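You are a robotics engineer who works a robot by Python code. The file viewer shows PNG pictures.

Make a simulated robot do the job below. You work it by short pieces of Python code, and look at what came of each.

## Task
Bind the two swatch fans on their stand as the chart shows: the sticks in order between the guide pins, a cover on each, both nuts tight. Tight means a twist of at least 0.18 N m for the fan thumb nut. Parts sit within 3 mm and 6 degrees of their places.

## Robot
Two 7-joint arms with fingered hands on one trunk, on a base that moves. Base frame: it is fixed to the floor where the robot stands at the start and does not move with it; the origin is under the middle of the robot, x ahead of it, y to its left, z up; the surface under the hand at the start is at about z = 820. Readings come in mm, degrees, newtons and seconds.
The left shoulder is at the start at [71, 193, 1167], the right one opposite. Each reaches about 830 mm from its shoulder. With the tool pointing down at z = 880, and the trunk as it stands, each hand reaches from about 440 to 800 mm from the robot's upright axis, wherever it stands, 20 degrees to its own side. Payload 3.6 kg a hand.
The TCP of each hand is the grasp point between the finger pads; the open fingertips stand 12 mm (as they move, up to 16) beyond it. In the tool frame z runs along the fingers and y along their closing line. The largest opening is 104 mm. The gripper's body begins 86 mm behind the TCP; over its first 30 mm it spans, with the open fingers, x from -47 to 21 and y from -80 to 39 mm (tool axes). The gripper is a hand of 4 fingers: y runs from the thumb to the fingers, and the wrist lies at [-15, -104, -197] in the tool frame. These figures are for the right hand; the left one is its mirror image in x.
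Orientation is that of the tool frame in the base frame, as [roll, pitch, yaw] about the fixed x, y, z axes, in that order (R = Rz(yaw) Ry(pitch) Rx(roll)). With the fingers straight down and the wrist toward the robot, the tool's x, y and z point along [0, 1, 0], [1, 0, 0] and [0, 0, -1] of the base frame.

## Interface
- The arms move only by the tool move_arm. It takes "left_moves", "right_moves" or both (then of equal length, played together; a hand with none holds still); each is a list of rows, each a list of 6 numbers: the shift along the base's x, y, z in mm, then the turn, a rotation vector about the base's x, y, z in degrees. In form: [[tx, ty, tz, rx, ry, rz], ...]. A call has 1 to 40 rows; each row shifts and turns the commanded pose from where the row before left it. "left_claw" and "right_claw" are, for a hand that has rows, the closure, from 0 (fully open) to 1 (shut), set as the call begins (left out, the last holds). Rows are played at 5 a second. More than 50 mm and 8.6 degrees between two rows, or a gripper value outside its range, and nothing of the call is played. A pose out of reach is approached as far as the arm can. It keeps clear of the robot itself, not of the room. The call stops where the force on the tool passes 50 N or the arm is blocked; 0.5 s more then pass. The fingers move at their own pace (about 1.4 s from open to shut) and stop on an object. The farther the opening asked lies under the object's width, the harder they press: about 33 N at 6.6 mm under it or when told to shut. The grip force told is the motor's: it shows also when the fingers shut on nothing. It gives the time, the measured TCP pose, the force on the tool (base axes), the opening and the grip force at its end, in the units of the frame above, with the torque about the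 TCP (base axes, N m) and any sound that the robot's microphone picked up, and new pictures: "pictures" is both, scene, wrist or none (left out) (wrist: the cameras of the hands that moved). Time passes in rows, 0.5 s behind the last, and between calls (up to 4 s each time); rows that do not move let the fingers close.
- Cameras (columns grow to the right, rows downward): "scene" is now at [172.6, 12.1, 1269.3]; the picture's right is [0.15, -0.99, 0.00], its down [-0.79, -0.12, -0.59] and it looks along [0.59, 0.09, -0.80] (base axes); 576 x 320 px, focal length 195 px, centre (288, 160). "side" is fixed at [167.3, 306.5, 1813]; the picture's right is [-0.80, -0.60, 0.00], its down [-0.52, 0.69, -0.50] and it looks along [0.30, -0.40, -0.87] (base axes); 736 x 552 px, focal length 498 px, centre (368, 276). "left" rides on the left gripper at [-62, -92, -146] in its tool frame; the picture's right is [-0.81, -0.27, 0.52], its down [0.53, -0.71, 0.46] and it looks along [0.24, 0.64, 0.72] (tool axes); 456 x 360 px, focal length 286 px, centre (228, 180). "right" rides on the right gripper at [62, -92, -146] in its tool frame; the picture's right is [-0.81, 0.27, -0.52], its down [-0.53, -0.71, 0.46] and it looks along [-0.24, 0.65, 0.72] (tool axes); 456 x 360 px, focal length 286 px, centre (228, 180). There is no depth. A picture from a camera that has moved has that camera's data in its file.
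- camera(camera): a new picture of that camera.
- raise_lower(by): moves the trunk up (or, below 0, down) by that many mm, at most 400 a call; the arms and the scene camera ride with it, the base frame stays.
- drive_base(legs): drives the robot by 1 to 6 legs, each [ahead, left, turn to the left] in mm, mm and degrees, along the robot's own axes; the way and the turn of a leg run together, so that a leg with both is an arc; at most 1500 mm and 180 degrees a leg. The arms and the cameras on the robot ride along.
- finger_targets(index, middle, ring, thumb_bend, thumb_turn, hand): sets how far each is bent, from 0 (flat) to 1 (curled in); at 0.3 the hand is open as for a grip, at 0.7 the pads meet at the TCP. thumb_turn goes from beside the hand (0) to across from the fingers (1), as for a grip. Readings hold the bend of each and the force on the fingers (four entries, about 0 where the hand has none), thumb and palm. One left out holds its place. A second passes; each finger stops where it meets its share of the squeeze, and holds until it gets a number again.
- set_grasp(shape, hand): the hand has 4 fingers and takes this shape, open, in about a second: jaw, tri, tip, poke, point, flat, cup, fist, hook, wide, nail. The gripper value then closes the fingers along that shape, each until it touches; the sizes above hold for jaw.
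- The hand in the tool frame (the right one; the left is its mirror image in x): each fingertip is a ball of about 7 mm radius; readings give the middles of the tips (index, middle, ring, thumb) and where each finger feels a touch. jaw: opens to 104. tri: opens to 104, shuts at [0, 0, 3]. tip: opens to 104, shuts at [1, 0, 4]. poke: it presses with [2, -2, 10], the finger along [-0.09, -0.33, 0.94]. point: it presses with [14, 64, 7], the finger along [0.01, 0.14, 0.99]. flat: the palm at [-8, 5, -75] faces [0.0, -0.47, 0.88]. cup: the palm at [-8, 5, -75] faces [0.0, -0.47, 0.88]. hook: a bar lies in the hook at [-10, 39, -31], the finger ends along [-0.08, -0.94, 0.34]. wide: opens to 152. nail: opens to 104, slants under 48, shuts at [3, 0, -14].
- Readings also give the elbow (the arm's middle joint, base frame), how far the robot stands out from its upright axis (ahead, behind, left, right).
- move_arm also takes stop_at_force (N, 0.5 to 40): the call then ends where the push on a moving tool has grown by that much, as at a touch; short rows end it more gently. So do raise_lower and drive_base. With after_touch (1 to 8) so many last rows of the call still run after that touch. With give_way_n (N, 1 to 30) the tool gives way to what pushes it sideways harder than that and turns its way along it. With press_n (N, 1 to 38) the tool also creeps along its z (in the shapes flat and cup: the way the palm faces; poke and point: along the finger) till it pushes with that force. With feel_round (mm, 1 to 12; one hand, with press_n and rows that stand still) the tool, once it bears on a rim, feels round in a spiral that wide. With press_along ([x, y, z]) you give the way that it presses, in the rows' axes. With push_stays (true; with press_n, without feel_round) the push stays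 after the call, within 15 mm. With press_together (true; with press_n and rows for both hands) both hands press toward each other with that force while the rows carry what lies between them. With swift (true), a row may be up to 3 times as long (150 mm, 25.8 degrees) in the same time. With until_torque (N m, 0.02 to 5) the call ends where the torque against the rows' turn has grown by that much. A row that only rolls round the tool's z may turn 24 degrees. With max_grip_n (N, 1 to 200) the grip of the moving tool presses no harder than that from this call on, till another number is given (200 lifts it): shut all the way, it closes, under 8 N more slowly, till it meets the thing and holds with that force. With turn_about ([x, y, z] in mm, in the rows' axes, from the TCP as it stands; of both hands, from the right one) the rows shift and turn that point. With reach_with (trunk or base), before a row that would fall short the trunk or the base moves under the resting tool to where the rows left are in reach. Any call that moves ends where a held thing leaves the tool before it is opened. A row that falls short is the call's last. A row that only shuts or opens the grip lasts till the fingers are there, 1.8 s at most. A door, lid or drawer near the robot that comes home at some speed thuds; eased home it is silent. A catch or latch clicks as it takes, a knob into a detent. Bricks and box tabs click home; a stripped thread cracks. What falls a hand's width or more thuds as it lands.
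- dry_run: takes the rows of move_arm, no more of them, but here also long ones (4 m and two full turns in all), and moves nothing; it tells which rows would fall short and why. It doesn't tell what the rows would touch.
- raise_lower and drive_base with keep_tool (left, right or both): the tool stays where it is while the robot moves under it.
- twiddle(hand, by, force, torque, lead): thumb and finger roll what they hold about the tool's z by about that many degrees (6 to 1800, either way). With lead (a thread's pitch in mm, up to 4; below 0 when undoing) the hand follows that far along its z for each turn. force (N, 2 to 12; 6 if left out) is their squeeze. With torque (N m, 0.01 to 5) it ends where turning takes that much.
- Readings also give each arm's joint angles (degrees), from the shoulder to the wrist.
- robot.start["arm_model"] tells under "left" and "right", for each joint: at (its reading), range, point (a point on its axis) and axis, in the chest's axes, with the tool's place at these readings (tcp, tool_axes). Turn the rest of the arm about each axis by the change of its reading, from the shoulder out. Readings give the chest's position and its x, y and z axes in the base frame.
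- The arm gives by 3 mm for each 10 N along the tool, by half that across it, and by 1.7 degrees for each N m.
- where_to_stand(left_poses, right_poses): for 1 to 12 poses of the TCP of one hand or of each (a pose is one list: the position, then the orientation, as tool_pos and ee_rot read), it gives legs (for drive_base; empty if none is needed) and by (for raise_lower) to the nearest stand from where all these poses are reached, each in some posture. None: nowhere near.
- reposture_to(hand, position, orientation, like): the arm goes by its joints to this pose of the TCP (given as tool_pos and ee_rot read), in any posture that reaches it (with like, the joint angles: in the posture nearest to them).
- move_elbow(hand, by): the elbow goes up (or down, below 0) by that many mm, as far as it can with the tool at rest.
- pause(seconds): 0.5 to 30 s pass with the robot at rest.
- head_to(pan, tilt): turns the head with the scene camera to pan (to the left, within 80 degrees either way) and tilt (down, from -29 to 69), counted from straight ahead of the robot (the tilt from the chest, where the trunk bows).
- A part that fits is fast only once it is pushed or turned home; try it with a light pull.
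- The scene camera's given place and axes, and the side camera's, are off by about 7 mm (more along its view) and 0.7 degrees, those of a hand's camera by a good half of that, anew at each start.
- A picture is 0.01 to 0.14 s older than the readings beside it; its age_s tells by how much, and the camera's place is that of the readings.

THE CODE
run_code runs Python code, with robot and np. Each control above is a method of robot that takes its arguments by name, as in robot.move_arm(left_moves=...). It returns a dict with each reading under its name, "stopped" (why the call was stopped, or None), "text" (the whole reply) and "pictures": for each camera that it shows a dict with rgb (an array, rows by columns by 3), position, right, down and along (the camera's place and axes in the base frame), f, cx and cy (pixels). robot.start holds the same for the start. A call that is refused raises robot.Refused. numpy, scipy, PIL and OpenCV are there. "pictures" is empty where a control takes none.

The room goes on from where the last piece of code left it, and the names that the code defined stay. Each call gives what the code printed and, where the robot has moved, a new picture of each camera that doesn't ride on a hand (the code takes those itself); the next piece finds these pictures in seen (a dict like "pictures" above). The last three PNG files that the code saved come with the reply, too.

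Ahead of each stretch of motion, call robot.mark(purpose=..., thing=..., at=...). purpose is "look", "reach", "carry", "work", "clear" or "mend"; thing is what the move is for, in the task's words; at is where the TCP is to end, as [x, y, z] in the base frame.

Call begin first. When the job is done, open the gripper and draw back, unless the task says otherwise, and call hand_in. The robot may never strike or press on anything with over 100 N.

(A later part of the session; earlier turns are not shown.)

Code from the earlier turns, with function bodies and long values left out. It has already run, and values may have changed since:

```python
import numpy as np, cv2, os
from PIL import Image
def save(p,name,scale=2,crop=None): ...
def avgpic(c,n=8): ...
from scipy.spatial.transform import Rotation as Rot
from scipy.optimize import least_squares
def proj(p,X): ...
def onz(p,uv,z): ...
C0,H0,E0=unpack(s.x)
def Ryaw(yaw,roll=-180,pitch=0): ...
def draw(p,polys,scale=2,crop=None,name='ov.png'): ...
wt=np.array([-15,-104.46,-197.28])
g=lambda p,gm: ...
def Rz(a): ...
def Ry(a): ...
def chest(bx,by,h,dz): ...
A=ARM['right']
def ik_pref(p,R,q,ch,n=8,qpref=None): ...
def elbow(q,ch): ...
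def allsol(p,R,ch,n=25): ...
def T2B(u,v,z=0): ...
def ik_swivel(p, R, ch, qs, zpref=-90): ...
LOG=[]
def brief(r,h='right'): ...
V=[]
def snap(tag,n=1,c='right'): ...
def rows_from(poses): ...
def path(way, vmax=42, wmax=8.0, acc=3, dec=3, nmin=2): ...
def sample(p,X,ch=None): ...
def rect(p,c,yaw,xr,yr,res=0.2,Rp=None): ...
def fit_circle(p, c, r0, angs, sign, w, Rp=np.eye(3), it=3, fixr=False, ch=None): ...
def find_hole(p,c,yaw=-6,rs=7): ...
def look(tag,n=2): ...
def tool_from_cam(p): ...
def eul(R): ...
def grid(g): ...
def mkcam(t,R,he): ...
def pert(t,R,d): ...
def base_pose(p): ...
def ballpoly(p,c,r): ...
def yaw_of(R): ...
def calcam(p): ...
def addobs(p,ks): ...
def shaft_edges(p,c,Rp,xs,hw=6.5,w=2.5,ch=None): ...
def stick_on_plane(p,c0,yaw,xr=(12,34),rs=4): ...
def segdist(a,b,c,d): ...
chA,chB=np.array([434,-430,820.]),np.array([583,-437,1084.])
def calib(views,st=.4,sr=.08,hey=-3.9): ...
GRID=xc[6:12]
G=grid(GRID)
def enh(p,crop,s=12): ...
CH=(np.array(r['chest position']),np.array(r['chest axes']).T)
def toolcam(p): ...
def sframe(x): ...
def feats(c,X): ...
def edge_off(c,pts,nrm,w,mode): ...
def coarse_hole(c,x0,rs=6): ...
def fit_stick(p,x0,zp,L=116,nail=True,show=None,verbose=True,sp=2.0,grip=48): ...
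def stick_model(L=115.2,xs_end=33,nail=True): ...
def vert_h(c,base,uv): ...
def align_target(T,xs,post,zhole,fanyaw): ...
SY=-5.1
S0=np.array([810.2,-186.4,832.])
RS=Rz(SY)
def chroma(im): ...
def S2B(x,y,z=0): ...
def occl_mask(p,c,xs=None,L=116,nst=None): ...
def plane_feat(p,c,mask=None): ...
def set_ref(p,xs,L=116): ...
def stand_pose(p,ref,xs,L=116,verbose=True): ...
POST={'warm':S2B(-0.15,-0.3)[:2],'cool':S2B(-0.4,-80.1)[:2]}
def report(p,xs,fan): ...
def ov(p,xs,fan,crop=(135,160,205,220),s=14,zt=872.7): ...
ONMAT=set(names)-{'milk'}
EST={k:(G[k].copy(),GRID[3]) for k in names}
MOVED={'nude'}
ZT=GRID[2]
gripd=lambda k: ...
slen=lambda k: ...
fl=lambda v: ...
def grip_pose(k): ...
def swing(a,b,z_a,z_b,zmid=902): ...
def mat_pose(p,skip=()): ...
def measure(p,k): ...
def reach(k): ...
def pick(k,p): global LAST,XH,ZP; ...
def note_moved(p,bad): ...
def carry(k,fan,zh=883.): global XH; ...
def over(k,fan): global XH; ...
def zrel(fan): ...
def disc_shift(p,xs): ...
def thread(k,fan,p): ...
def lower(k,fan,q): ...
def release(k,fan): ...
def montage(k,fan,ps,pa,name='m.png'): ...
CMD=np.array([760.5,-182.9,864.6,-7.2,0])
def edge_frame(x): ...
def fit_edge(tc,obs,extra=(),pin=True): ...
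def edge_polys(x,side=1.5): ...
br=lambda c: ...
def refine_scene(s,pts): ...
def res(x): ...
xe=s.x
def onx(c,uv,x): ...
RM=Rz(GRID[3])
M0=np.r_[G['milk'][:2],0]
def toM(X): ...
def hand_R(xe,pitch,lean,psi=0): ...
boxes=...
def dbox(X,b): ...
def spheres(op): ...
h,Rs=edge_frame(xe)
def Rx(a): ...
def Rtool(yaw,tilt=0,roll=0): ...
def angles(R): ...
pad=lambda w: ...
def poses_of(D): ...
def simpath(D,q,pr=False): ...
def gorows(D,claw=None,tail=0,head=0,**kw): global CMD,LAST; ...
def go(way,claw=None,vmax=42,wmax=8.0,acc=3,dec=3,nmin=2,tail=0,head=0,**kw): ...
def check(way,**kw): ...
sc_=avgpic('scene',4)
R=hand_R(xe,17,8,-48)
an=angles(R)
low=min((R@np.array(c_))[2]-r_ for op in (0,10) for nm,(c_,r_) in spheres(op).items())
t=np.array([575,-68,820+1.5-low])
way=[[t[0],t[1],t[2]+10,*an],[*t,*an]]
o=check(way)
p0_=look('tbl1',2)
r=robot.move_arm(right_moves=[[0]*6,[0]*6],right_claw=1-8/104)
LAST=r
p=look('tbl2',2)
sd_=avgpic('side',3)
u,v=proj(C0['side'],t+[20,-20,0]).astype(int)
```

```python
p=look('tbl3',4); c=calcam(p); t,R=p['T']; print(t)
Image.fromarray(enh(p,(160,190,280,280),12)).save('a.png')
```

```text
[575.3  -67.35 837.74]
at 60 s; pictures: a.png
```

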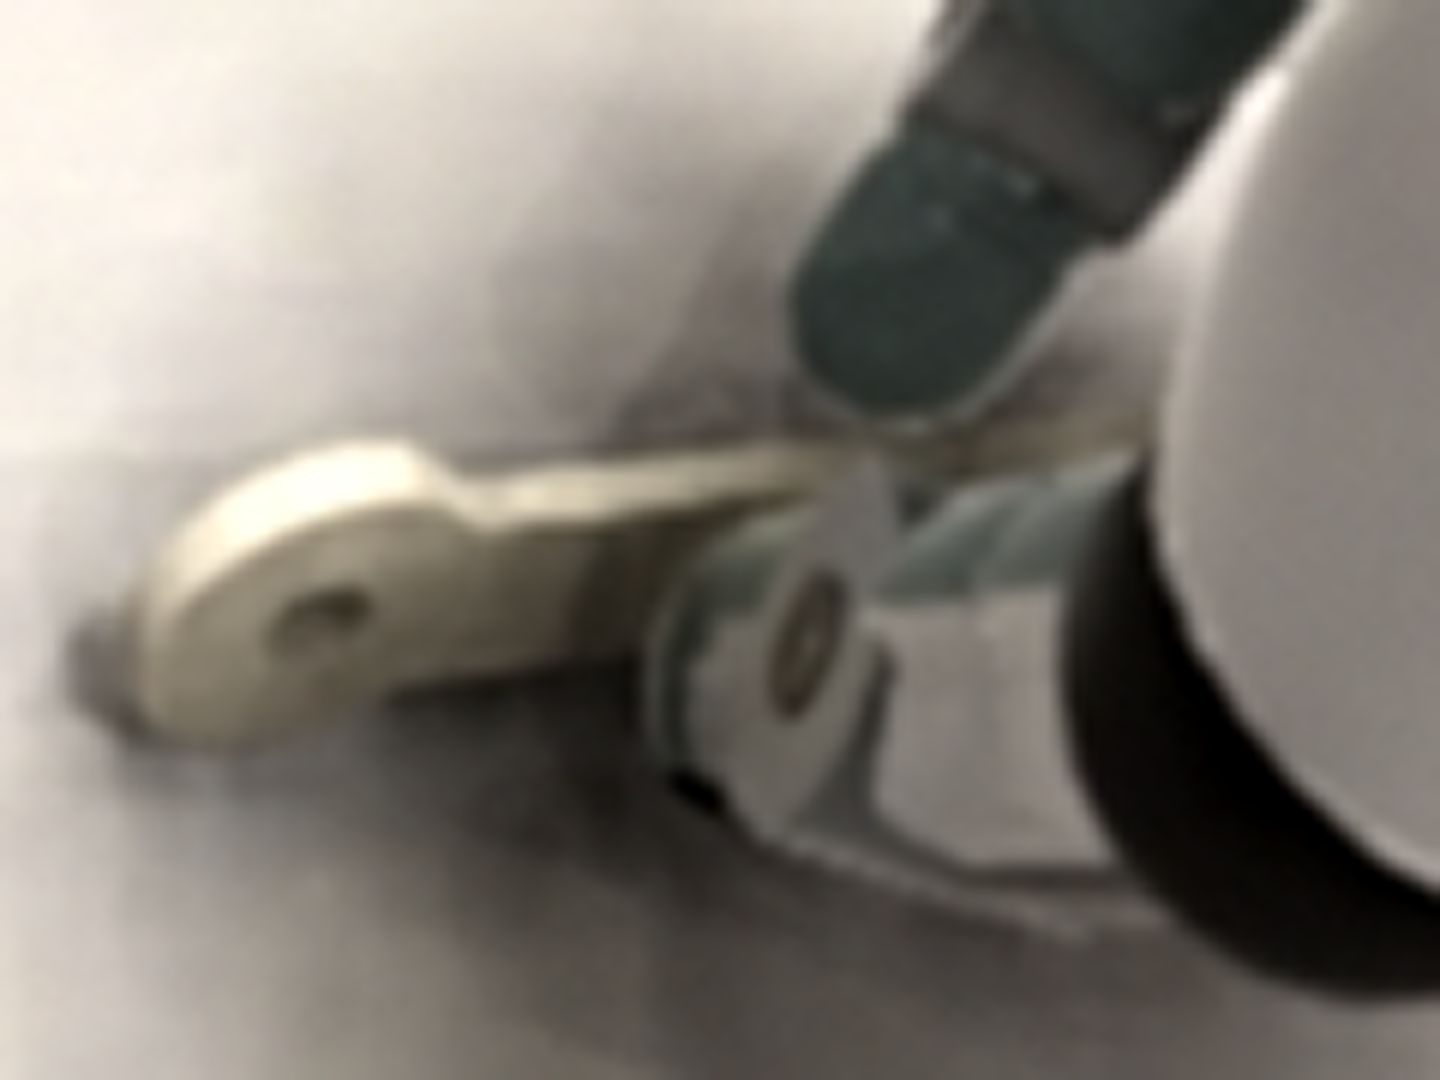

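```python
px=lambda L_:np.array(L_)/12+[160,190]
disc_pts=px([(150,690),(175,610),(250,540),(350,500),(420,500),(200,745),(270,742),(340,715)]); top=px([(490,532),(680,508),(820,485),(1100,455)]); bot=px([(400,688),(620,658)]); fartop=px([(500,478),(800,445),(1120,405)])
def stand_frame(x):
    e1=Rz(x[3])@Ry(1.)@[1,0,0]; s_=Rz(x[3])@[0,1,0]; up=np.cross(e1,s_); n=np.cos(np.radians(x[4]))*s_+np.sin(np.radians(x[4]))*up   # n: number side
    e2=np.cross(e1,n); return np.array(x[:3]),e1,e2,n
def res(x):
    h,e1,e2,n=stand_frame(x); th=x[5]; f=h-n*th/2; a=np.linspace(0,2*np.pi,600)[:,None]; s_=np.linspace(5,70,600)[:,None]
    dist=lambda X,U:np.linalg.norm(proj(c,X)[None]-U[:,None],axis=2).min(1)
    return np.r_[proj(c,f)-(186.7,241.8),dist(f+9*np.cos(a)*e1+9*np.sin(a)*e2,disc_pts),dist(f+s_*e1+6*e2,top),dist(f+s_*e1-6*e2,bot),dist(f+n*th+s_*e1+6*e2,fartop),(h[2]-9*np.cos(np.radians(x[4]))-820)/1.5]
s=least_squares(res,[556,-48,829,-54,5,3]); xs_=s.x; print(xs_,s.fun); h_,e1,e2,n=stand_frame(xs_)
for nm,X in [('index',[1.5,11.1,3.7]),('thumb',[0,-12,3])]:
    d=t+R@np.array(X)-h_; print(nm,'along',d@e1,'up',d@e2,'normal',d@n,'z',(t+R@np.array(X))[2])
```

```text
[560.78 -40.19 828.88 -59.09  -5.01   3.08] [ 0.07  0.18  0.52  0.19  0.55  0.28  0.36  0.03  0.04  0.32  0.56  0.37  0.21  0.03  0.08  0.27  0.28  0.12  0.44 -0.05]
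index along 36.429628909138195 up 10.05958659624683 normal 7.910972313226734 z 837.578052531695
thumb along 23.545441993368666 up 2.2026758954093437 normal -9.65651702812713 z 831.5105774273035
at 60 s; pictures: none, as the robot has not moved
```

```python
IT=np.array([1.3,11.1,3.7]); TT=np.array([0,-12,3.]); sdir=Rz(xs_[3])@[1,0,0]; sn=Rz(xs_[3])@[0,1,0]
a0=np.array(pad(CMD)[3:]); a1=np.array([180+xs_[3],0,0]); off=np.array(CMD[:3])-t
i0=t+R@IT; i1=h_+46*sdir+9.3*sn; i1[2]=828.8
D=[]
for f in [0,.06,.18,.34,.5,.66,.82,.94,1]:
    an=a0+(a1-a0)*f; Rn=Rtool(*an); tn=i0+(i1-i0)*f-Rn@IT; D.append(np.r_[tn+off*[1,1,1-.5*f],an]); th_=tn+Rn@TT-h_; print(f,'thumb normal %.1f z %.1f'%(th_@sn,th_[2]+h_[2]),'index normal %.1f'%((tn+Rn@IT-h_)@sn))
D[0]=np.array(pad(CMD)); D=np.array(D); print(robot.dry_run(right_moves=rows_from(poses_of(D)))['text'].split('\n')[0], simpath(D,LAST['right_joint angles'])[-1])
robot.mark(purpose='mend',thing='stick 2 NUDE',at=fl(D[-1][:3]))
r=gorows(D,tail=1,stop_at_force=3); brief(r)
p=look('tbl4',3); c=calcam(p); t,R=p['T']
f=h_-n*1.5; a=np.linspace(0,2*np.pi,40)[:,None]
draw(br(c),[(f+9*np.cos(a)*e1+9*np.sin(a)*e2,(255,0,0)),([f+7*e1+6*e2,f+115*e1+6*e2,f+115*e1-6*e2,f+7*e1-6*e2],(255,0,0))],6,(125,150,335,305),'a.png');
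```

```text
0 thumb normal -9.4 z 831.5 index normal 8.6
0.06 thumb normal -10.0 z 831.3 index normal 8.7
0.18 thumb normal -11.1 z 831.1 index normal 8.8
0.34 thumb normal -12.3 z 830.8 index normal 8.9
0.5 thumb normal -13.1 z 830.4 index normal 9.0
0.66 thumb normal -13.7 z 830.1 index normal 9.1
0.82 thumb normal -13.9 z 829.8 index normal 9.2
0.94 thumb normal -13.9 z 829.6 index normal 9.3
1 thumb normal -13.8 z 829.5 index normal 9.3
every row is in reach (array([ 105.55,   91.85, -107.09,  126.3 ,   32.73,  -47.5 ,   72.38]), np.float64(163.43607754650705), True, array([ 433.97, -401.06, 1153.83]))
t 62.1 stop None pos [583.3, -82.8, 832.4] rot [179.9, 0.0, 120.9] F [0.5, 0.0, -0.8] w 8.3 g 0.1
  q [102.8, 92.3, -103.6, 126.7, 33.3, -47.6, 71.8] elb [433.2, -400.3, 1150.2] tips [[1.5, 11.1, 3.7], [-7.5, -4.1, -46.2], [-26.0, -6.5, -55.0], [0.0, -12.0, 3.0]] ff [0.0, 0.0, 0.0, 0.0, 0.0, 0.1]
at 62 s; pictures: scene, side, a.png
```

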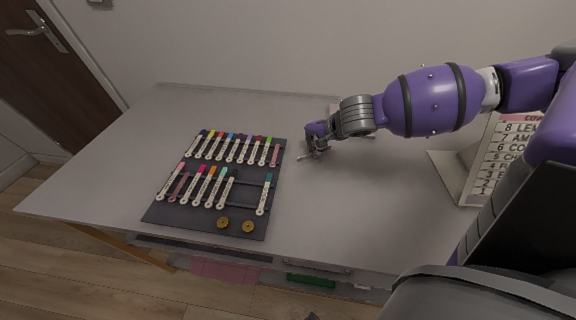

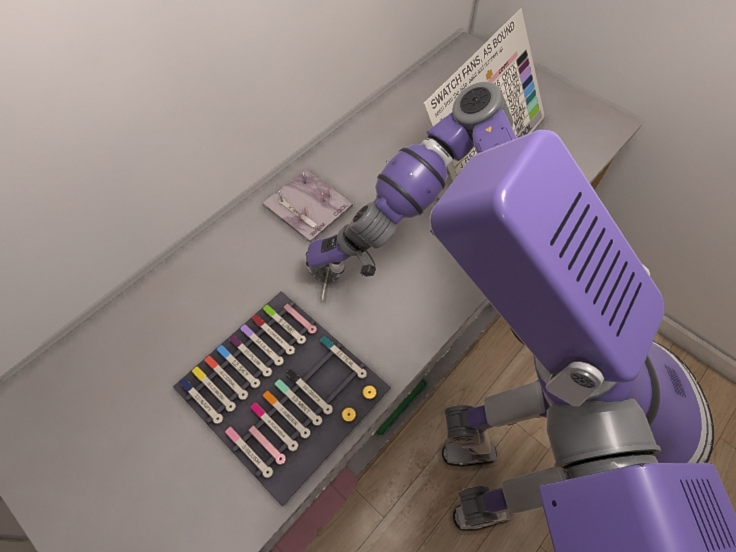

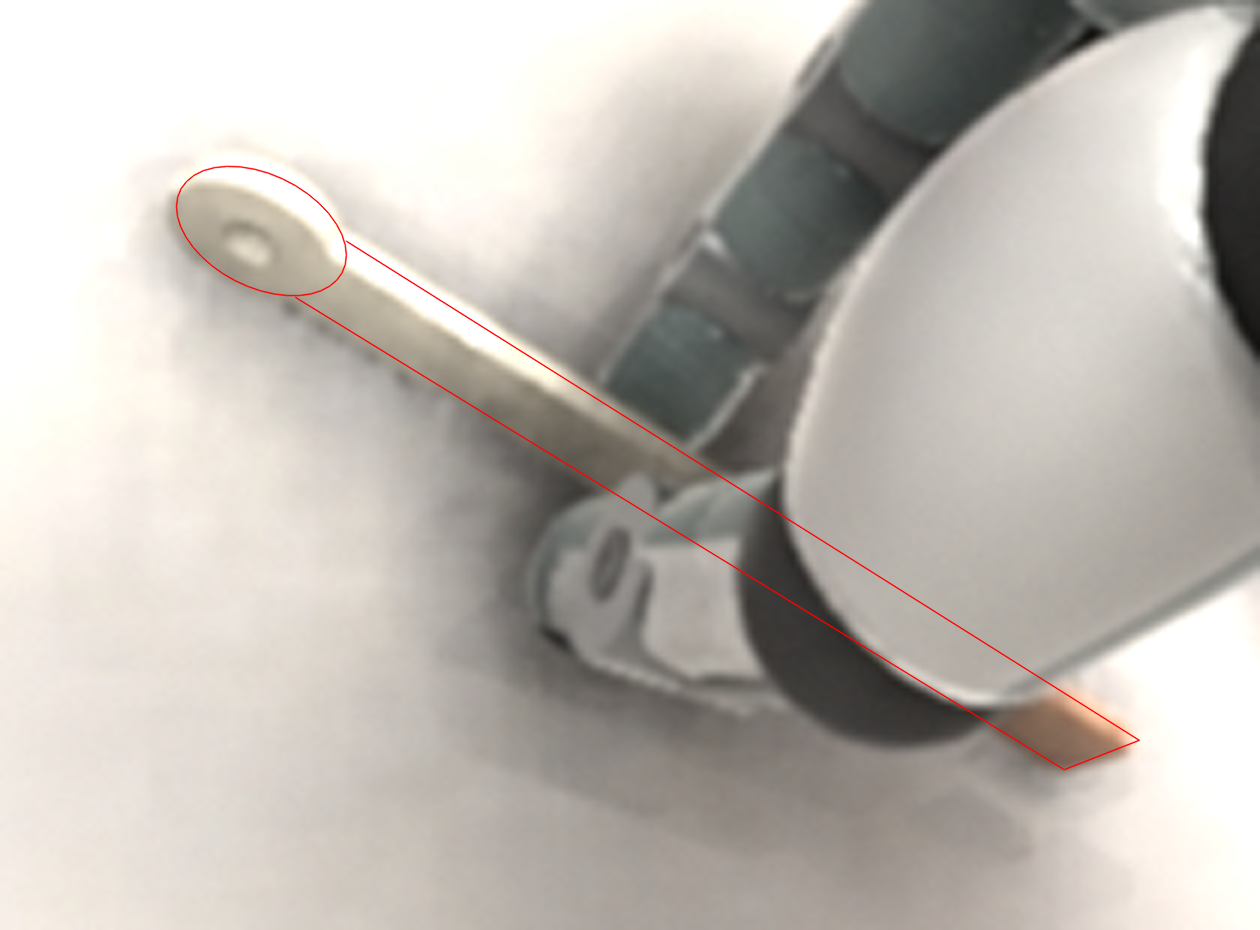

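```python
r=robot.move_arm(right_moves=[[0]*6,[0]*6],right_claw=0.99,max_grip_n=4); LAST=r; brief(r); print(r.get('right_touch'))
p=look('tbl5',3); c=calcam(p); Image.fromarray(enh(p,(135,160,335,300),6)).save('a.png')
```

```text
t 63.2 stop None pos [583.2, -83.1, 832.2] rot [179.9, 0.0, 120.8] F [-0.6, -0.1, 0.3] w 0.0 g 3.7
  q [102.7, 92.3, -103.6, 126.7, 33.3, -47.6, 71.9] elb [433.2, -400.3, 1150.2] tips [[1.6, 6.6, 3.5], [-8.0, -4.5, -50.8], [-24.5, -7.1, -59.0], [0.0, -6.8, 3.2]] ff [5.2, 0.1, 0.0, 0.0, 4.7, 0.1]
[[1.1, 1.7, 4.9], None, None, [-0.1, -0.9, 2.2]]
at 63 s; pictures: scene, side, a.png
```

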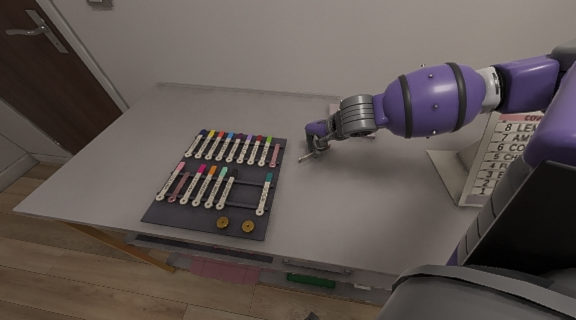

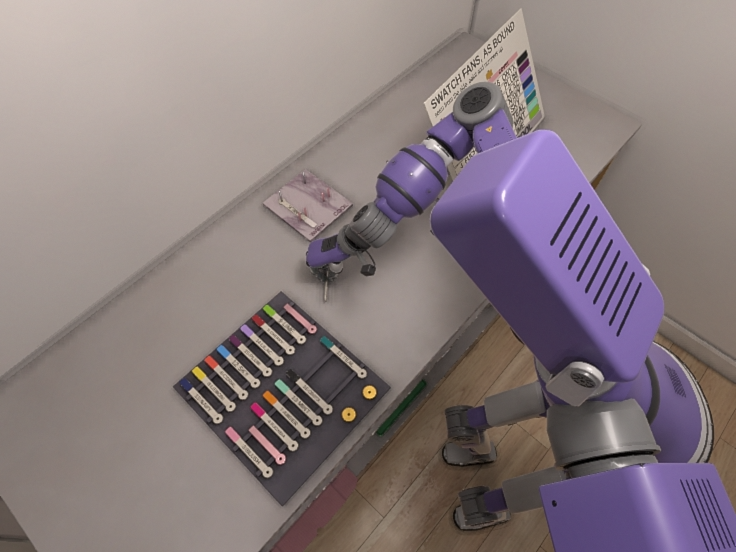

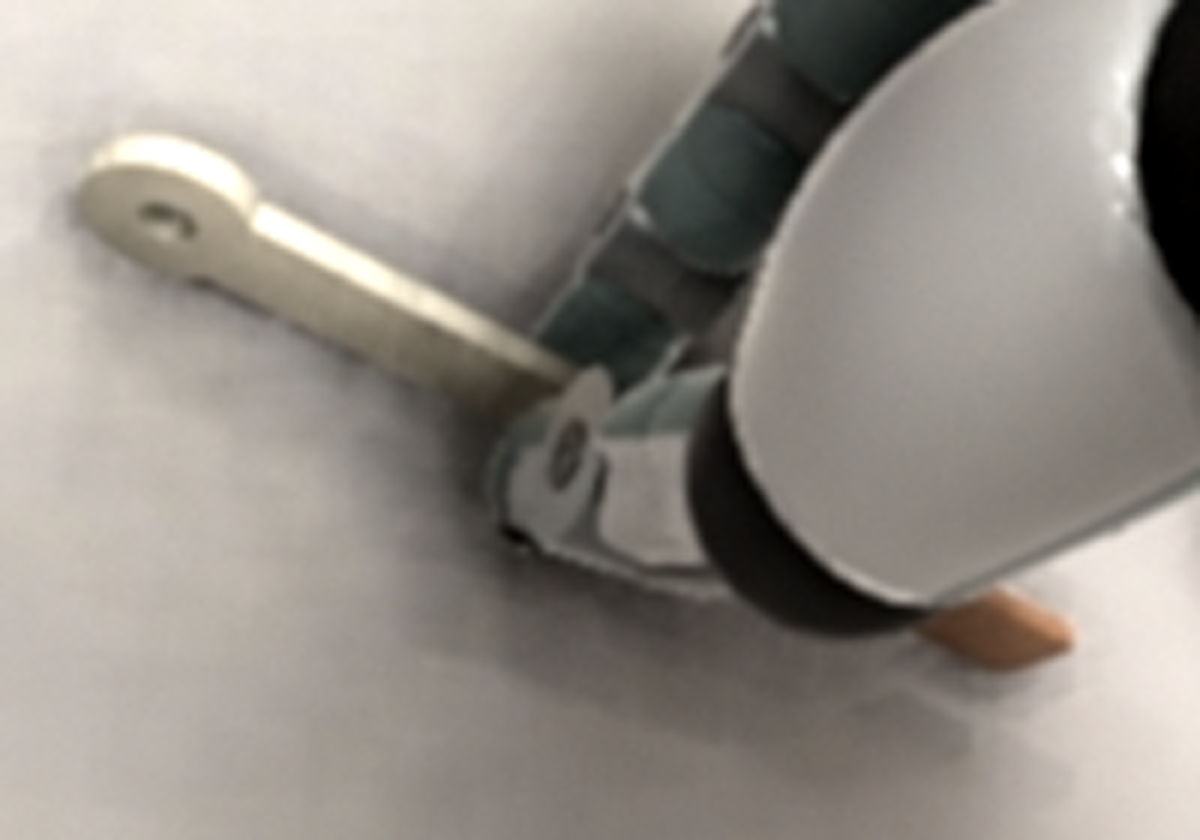

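```python
tc=toolcam(p)
def res(x):
    h,Rs=edge_frame(x); f=h+1.5*Rs[:,2]; s_=np.linspace(5,116,800)[:,None]; dist=lambda X,U:np.linalg.norm(proj(tc,X)[None]-(np.array(U)/6+[135,160])[:,None],axis=2).min(1)
    return np.r_[proj(tc,f)-(162.5,197),dist(f+s_*Rs[:,0]+6*Rs[:,1],[(262,228),(400,300),(530,375)]),dist(f+s_*Rs[:,0]-6*Rs[:,1],[(220,290),(340,345),(440,398)]),(proj(tc,f+114*Rs[:,0]-6.3*Rs[:,1])-(995/6+135,670/6+160))/1.5,(Rs[:,2]@(np.array([.5,.2,3.5])-h))/.5,(h[2]-3.3)/1,(x[4]-1)/1]
s=least_squares(res,[47,-3,3,-4,1,0]); xe=s.x; print(xe,s.fun); h,Rs=edge_frame(xe)
R=hand_R(xe,0,28,0); an=angles(R); cen=M0+RM@np.array([-2,29,0]); cen[2]=837+6.0+1.0; t=cen-R@h
print(an,t,'clear',min((round(dbox(toM(t+R@np.array(c_)),b)-r_,1),nm,bn,op) for op in (4,28) for nm,(c_,r_) in spheres(op).items() for bn,b in boxes.items() if nm!='ttx'))
an[0]%=360
way=[[CMD[0],CMD[1],855,CMD[3],0,0],[520,0,885,145,0,an[2]*.4],[t[0]+3,t[1]-4,872,an[0],an[1],an[2]],[t[0],t[1],t[2]+10,*an]]
o=check(way,vmax=30,wmax=6); print([(x[0].round().tolist(),round(x[1])) for x in o[::3]],o[-1][0].round())
robot.mark(purpose='mend',thing='stick 2 NUDE',at=fl(t))
r=go(way,vmax=30,wmax=6,dec=4,tail=1); brief(r); print(r.get('right_touch'))
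p=look('rail0',2); mat_pose(p); print(p['T'][0],CMD); save(p,'r.png',3)
```

```text
[48.22 -4.32  3.15 -5.47  0.83  3.01] [ 0.13  0.08  0.55  0.37  0.86  0.39  0.32  0.17 -0.27  0.37  0.07 -0.15 -0.17]
[168.84   1.83 -30.89] [433.33 103.82 847.38] clear (np.float64(2.1), 'tt', 'mat', 28)
[([102.0, 92.0, -104.0, 126.0, 33.0, -47.0, 72.0], 164), ([105.0, 94.0, -100.0, 132.0, 37.0, -49.0, 66.0], 173), ([104.0, 92.0, -102.0, 137.0, 26.0, -42.0, 65.0], 170), ([101.0, 88.0, -106.0, 139.0, 5.0, -32.0, 75.0], 157), ([93.0, 79.0, -105.0, 135.0, -29.0, -25.0, 99.0], 145)] [  89.   75. -104.  132.  -35.  -27.  102.]
t 66.4 stop None pos [432.2, 103.1, 859.1] rot [149.0, -2.1, 168.9] F [-0.7, 0.2, -0.6] w 0.0 g 4.9
  q [89.6, 75.4, -104.5, 132.4, -35.0, -26.9, 102.6] elb [474.2, -337.1, 1107.3] tips [[0.9, 7.1, 4.9], [-8.0, -4.0, -54.5], [-25.0, -6.3, -62.2], [0.0, -6.8, 3.2]] ff [4.4, 0.0, 0.1, 0.0, 4.5, 0.0]
[[1.5, 1.4, 3.3], None, None, [1.0, -1.1, 4.2]]
mat fit [0. 0. 0. 0. 0. 0.] n 0 off: {}
[431.83 103.28 859.  ] [433.33 103.82 857.38 168.84   1.83 -30.89]
at 66 s; pictures: scene, side, r.png
```

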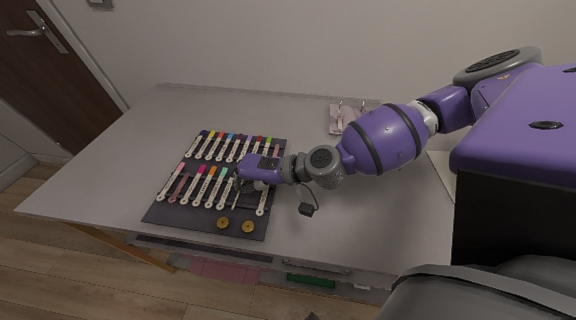

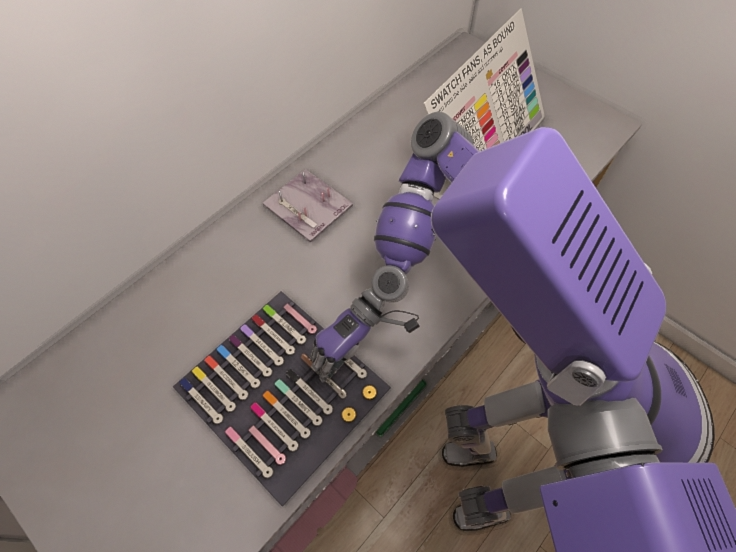

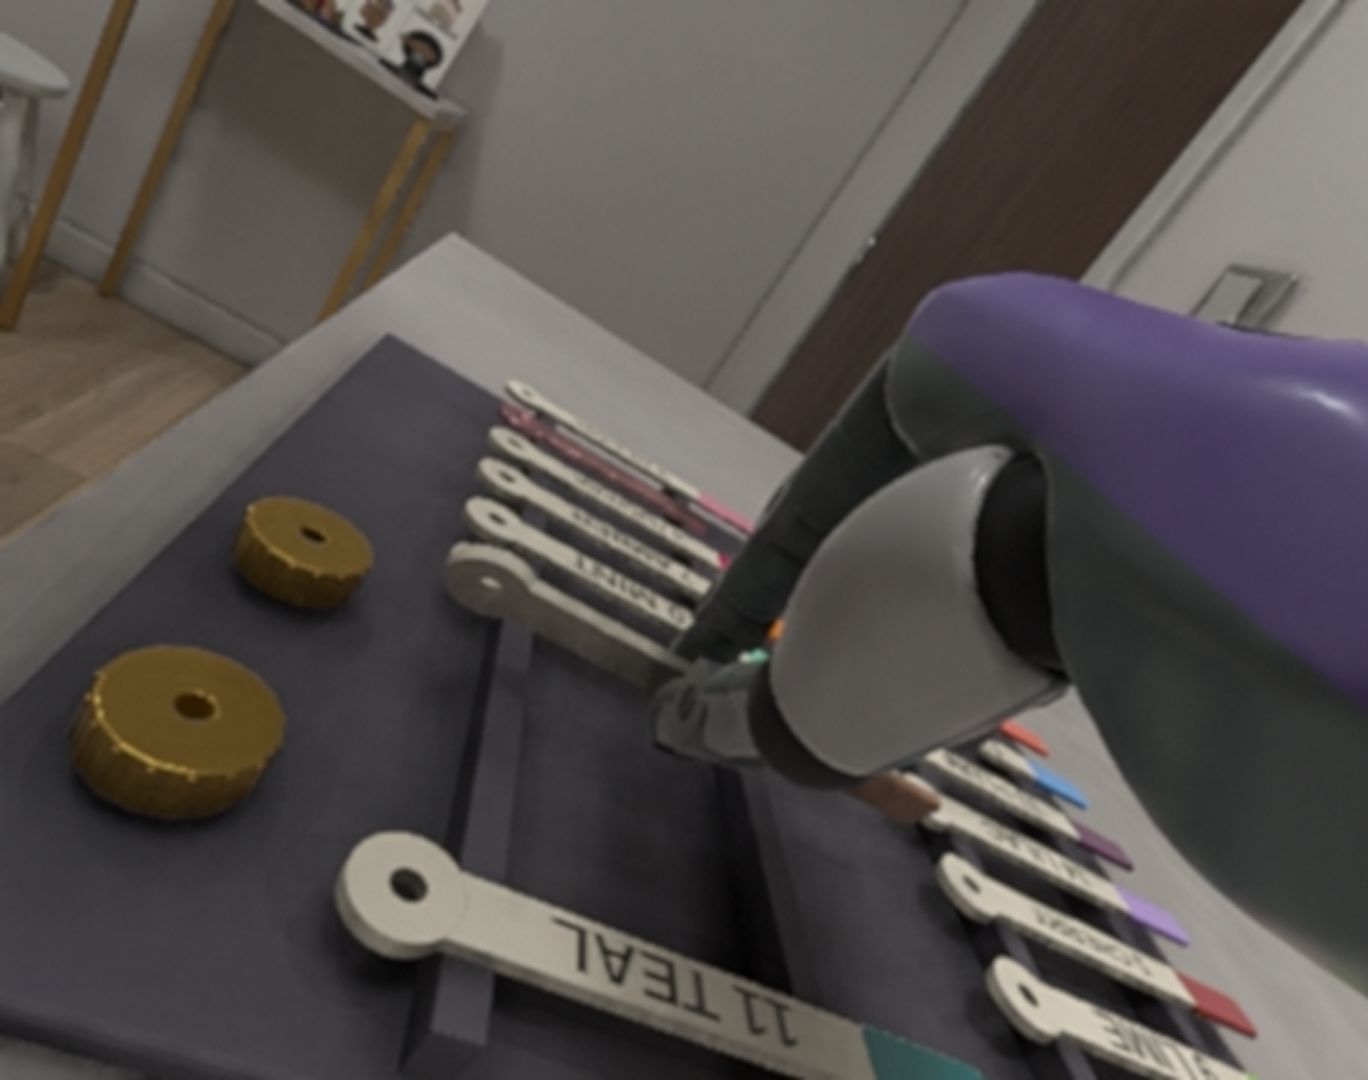

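```python
c=p['cal']
for k,uv in [('teal',(407,884)),('mint',(494,517)),('amber',(503,477)),('lime',(1027,996)),('cherry',(971,884))]: print(k,proj(c,G[k])*3,uv,(onz(c,np.array(uv)/3,ZT)-G[k])[:2])
print('rail end top corners',toM(onz(c,(433/3,1030/3),837)),toM(onz(c,(487/3,1043/3),837)))
tgt=np.array(pad(CMD)); tgt[:3]+=t-p['T'][0]; print(tgt)
r=go([tgt],vmax=3,acc=1,dec=2,stop_at_force=2); brief(r); print(r.get('right_touch'))
p1=look('rail1',2)
r=robot.move_arm(right_moves=[[0]*6,[0]*6],right_claw=1-27/104,max_grip_n=10); LAST=r; brief(r)
p=look('rail2',2); Image.fromarray(np.hstack([enh(p1,(125,160,335,300),4),enh(p,(125,160,335,300),4)])).save('a.png')
```

```text
teal [411.67 884.43] (407, 884) [-0.68 -0.14]
mint [500.12 519.39] (494, 517) [-1.86 -0.34]
amber [510.17 477.9 ] (503, 477) [-2.46 -2.06]
lime [1033.28  994.94] (1027, 996) [-2.9  -0.92]
cherry [976.04 883.87] (971, 884) [-2.5  -0.85]
rail end top corners [  7.91 -49.42 837.  ] [ 15.39 -48.87 837.  ]
[434.83 104.37 845.77 168.84   1.83 -30.89]
t 67.9 stop None pos [434.4, 103.1, 847.3] rot [149.1, -2.0, 168.9] F [0.2, 0.2, -0.2] w 0.0 g 4.4
  q [91.8, 74.3, -108.2, 130.9, -39.4, -27.6, 106.8] elb [476.2, -332.8, 1103.6] tips [[0.9, 7.1, 4.9], [-8.0, -4.0, -54.5], [-25.0, -6.3, -62.2], [0.0, -6.8, 3.2]] ff [4.5, 0.1, 0.0, 0.1, 4.5, 0.0]
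[[1.4, 2.1, 4.0], None, None, [1.0, -1.2, 4.3]]
t 69.8 stop None pos [434.5, 103.2, 847.8] rot [149.2, -2.0, 168.9] F [0.1, 1.7, 2.5] w 28.1 g 0.1
  q [92.0, 74.4, -108.3, 131.0, -39.1, -27.5, 106.6] elb [476.2, -332.8, 1103.6] tips [[0.3, 20.8, 3.4], [-9.0, -4.0, -48.0], [-25.2, -7.3, -56.0], [0.4, -20.3, 2.8]] ff [0.0, 0.0, 0.0, 0.1, 1.9, 0.0]
at 70 s; pictures: scene, side, a.png
```

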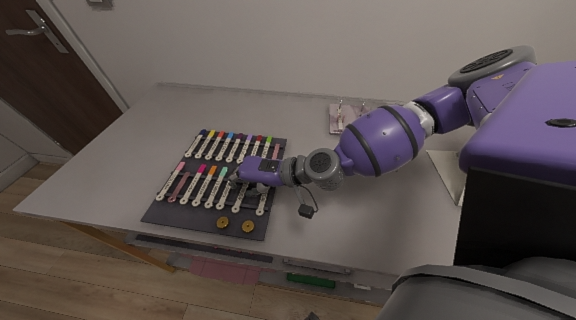

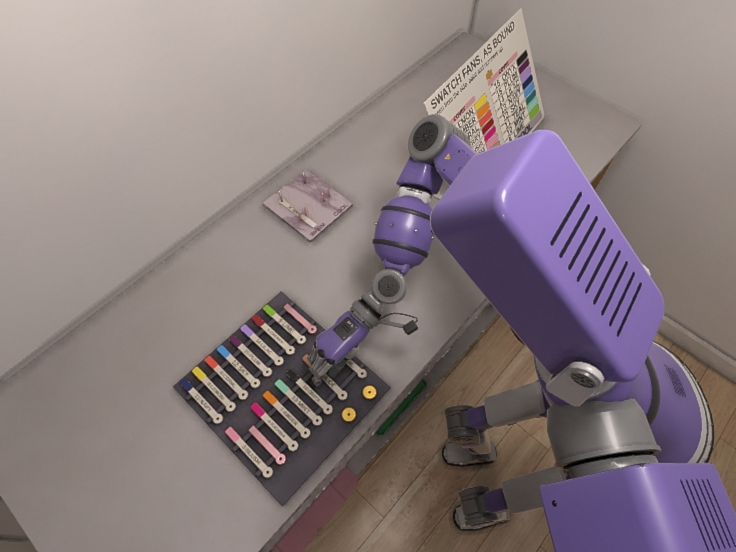

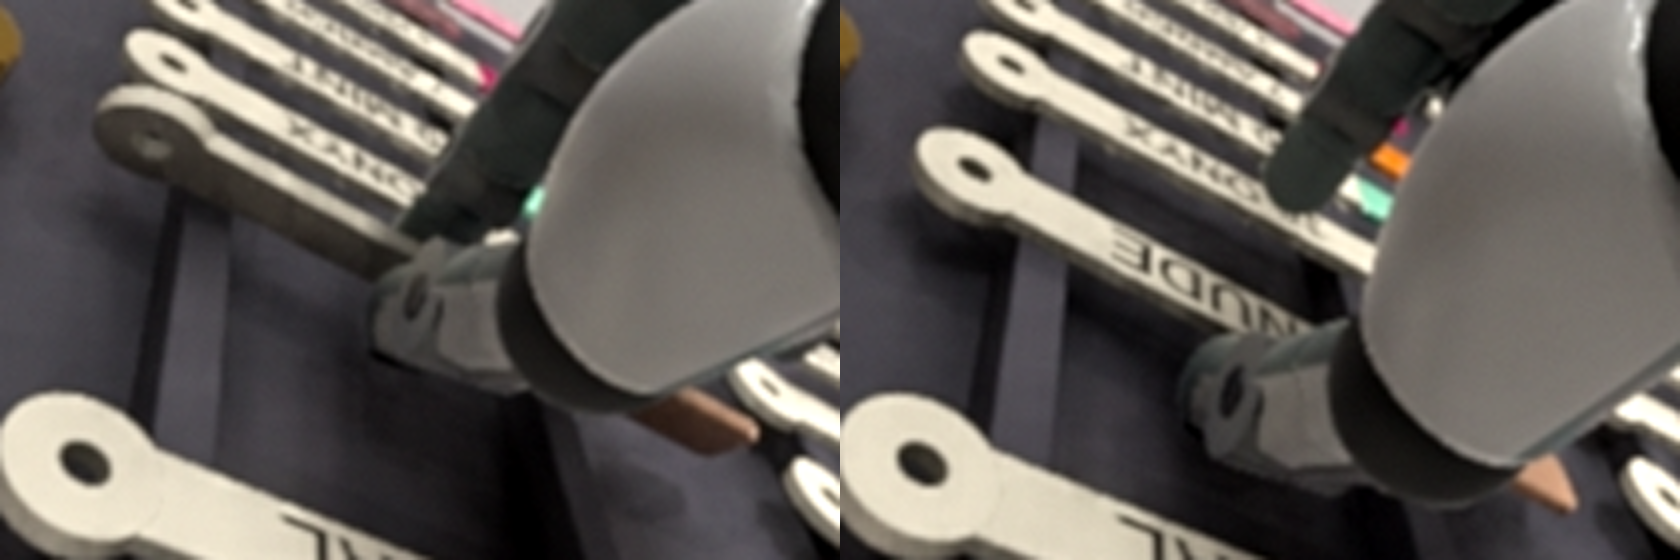

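```python
c=calcam(p); co,ro,eo,ci,ri,ei=find_hole(c,M0+RM@[-2,25,ZT],GRID[3],rs=7); print(toM(co),ro,eo); NUDE2=co
tg={v['tag']:v for v in V}
def strip(v,xs,xr=(-12,122),yr=(-12,12),res=.1,gain=1.6):
    h,Rs=sframe(xs); c=toolcam(v); cc=dict(c,rgb=np.clip(v['f32']*gain,0,255).astype(np.uint8)); im=rect(cc,h,0,xr,yr,res,Rs).copy()
    for y in (-6,6): im[int((yr[1]-y)/res),::6]=(255,0,0)
    for x in (0,115): im[::6,int((x-xr[0])/res)]=(255,0,0)
    return im
xg=np.array([49.29,-2.29,0.79,1.69,0,0]); xm=np.array([48.66,-1.49,1.34,1.29,0,0])
Image.fromarray(np.vstack([strip(tg[k],xg) for k in ['grip_nude','over_nude','on_nude']]+[strip(tg[k],xm) for k in ['grip_milk','pre_warm2','on_post','down']])).save('a.png')
for k,xs in [('over_nude',xg),('on_nude',xg),('pre_warm2',xm),('on_post',xm),('down',xm)]:
    t,R=tg[k]['T']; h,Rs=sframe(xs); print(k,[(RS.T@(t+R@(h+s_*Rs[:,0])-S0)).round(2) for s_ in (0,76,115)])
```

```text
[ -1.07  25.54 839.95] 9.423609863249583 0.0753986083097886
over_nude [array([-0.08,  1.5 , 51.43]), array([-76.07,   1.06,  51.56]), array([-115.07,    0.83,   51.62])]
on_nude [array([ 0.38, -1.08, 36.72]), array([-75.61,  -0.54,  36.85]), array([-114.61,   -0.26,   36.92])]
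pre_warm2 [array([-0.99,  0.71, 48.23]), array([-76.95,  -1.79,  48.27]), array([-115.93,   -3.08,   48.3 ])]
on_post [array([-0.07,  0.22, 37.64]), array([-76.05,  -1.43,  37.77]), array([-115.04,   -2.27,   37.83])]
down [array([ 0.11,  1.94, 12.19]), array([-75.86,  -0.28,  12.46]), array([-114.84,   -1.42,   12.6 ])]
at 70 s; pictures: a.png
```

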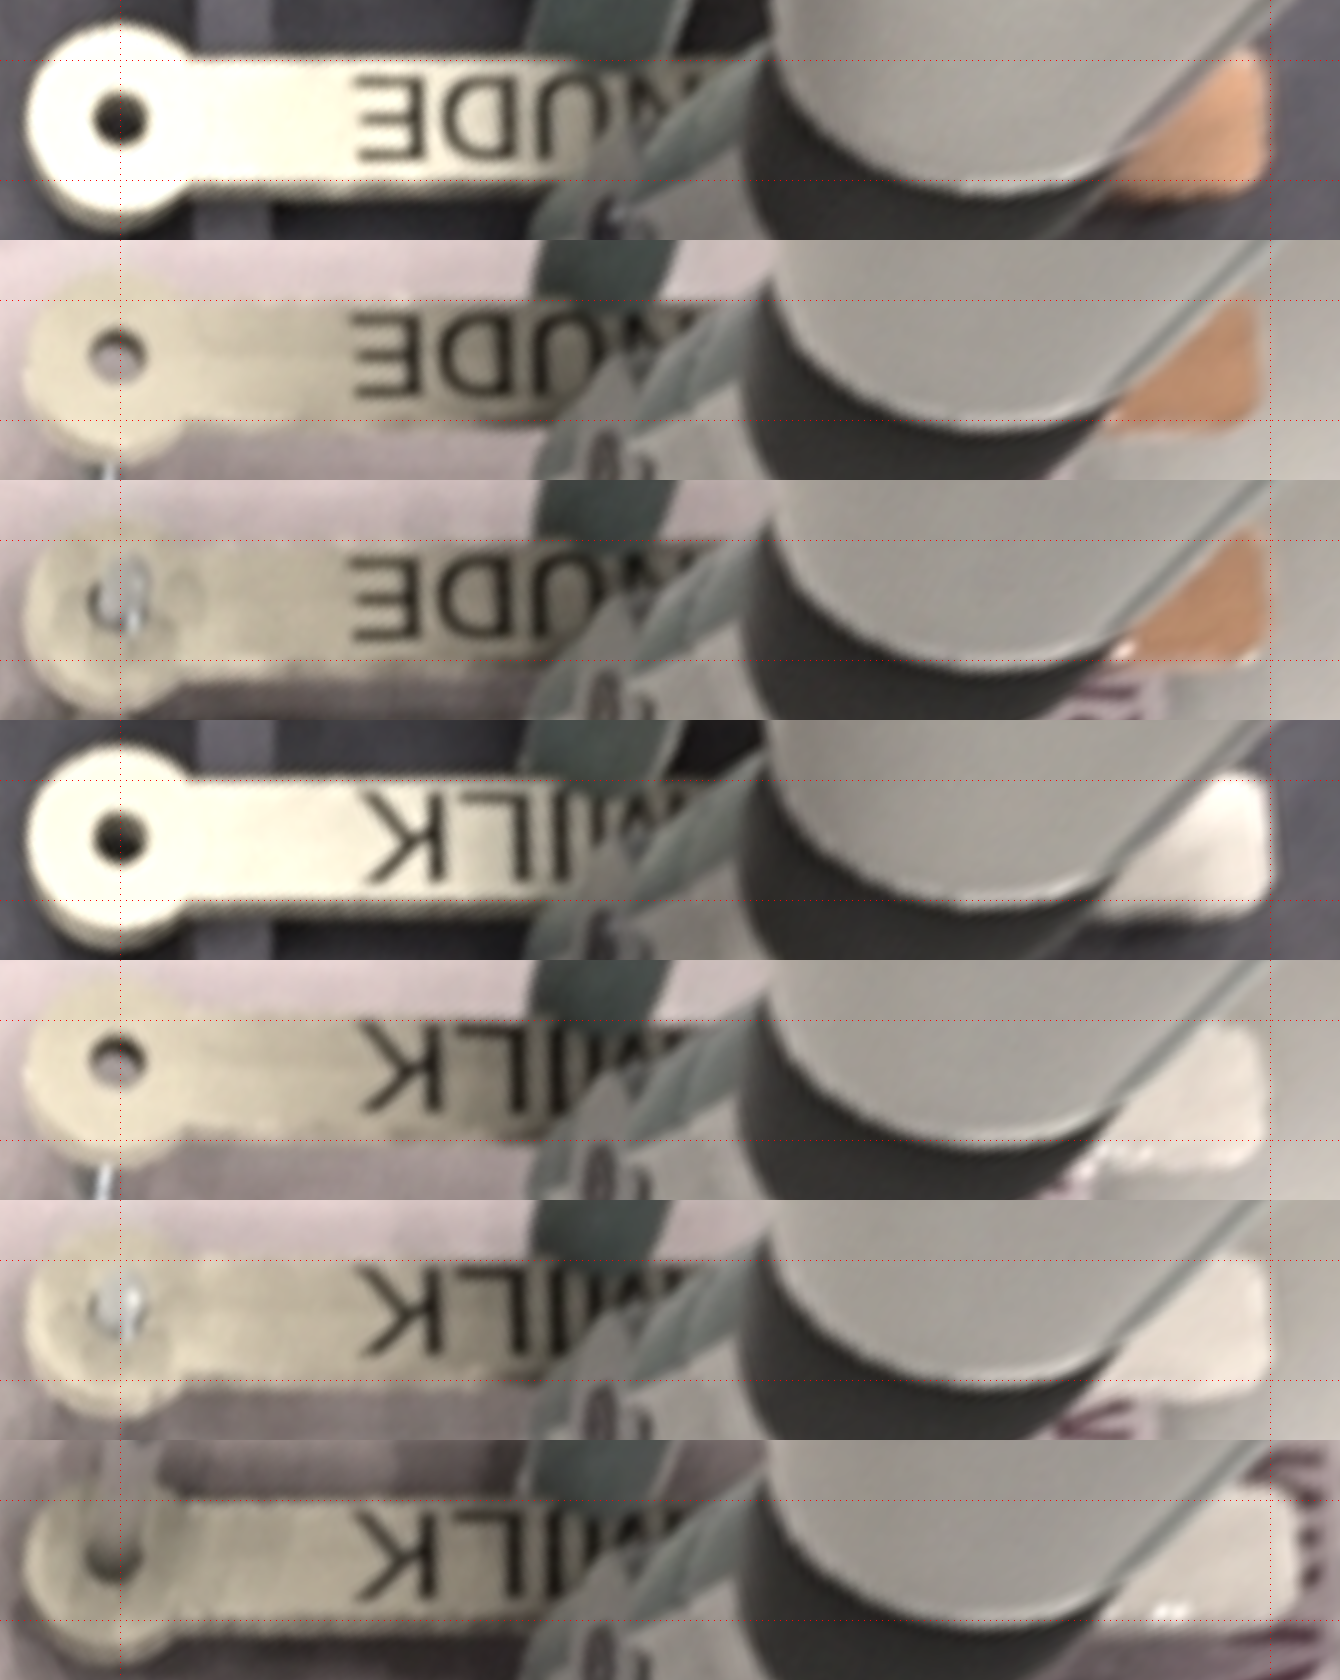

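```python
POST['warm']=S2B(-0.05,0.3)[:2]; POST['cool']=S2B(-0.2,-79.7)[:2]; FYAW=SY
PINCH=np.array([0.7,0.2,2.3]); GRIPN=7
EST['nude']=(NUDE2,GRID[3]); ONMAT.add('nude'); MOVED.add('nude')
t,yw=grip_pose('nude'); way=[[t[0],t[1],t[2]+16,yw,0,0]]; o=check(way,vmax=5,wmax=6); print(o[-1])
robot.mark(purpose='mend',thing='stick 2 NUDE',at=fl(t))
r=go(way,vmax=5,wmax=6,acc=2,dec=2,tail=2); brief(r)
p=look('hover_nude4',2); bad=mat_pose(p); note_moved(p,bad); EST['nude']=measure(p,'nude'); EST['nude']=measure(p,'nude'); print(toM(EST['nude'][0]),EST['nude'][1]); save(p,'r.png',2)
```

```text
(array([ 138.33,   55.52, -138.54,  129.28,   40.84,  -31.06,   58.71]), np.float64(248.4246107584077), True, array([ 515.67, -234.72, 1211.53]))
t 71.8 stop None pos [433.9, 101.7, 858.3] rot [180.0, 0.2, 174.1] F [-0.4, -0.5, 0.2] w 27.7 g 0.0
  q [129.6, 60.4, -127.1, 129.5, 46.2, -36.0, 48.9] elb [513.9, -253.9, 1184.1] tips [[0.3, 20.8, 3.4], [-8.8, -3.9, -46.4], [-25.2, -7.3, -56.0], [-0.7, -21.9, 3.1]] ff [0.1, 0.0, 0.0, 0.0, 0.0, 0.0]
mat fit [ 0.41 -0.53  0.87  0.02 -0.01 -0.05] n 6 off: {}
nude hole off [-0.68  1.53] r 9.27 e 0.07 dyaw -2.91
nude hole off [-0.  0.] r 9.27 e 0.07 dyaw -0.10
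[ -1.91  26.99 839.95] -8.947072952281731
at 72 s; pictures: scene, side, r.png
```

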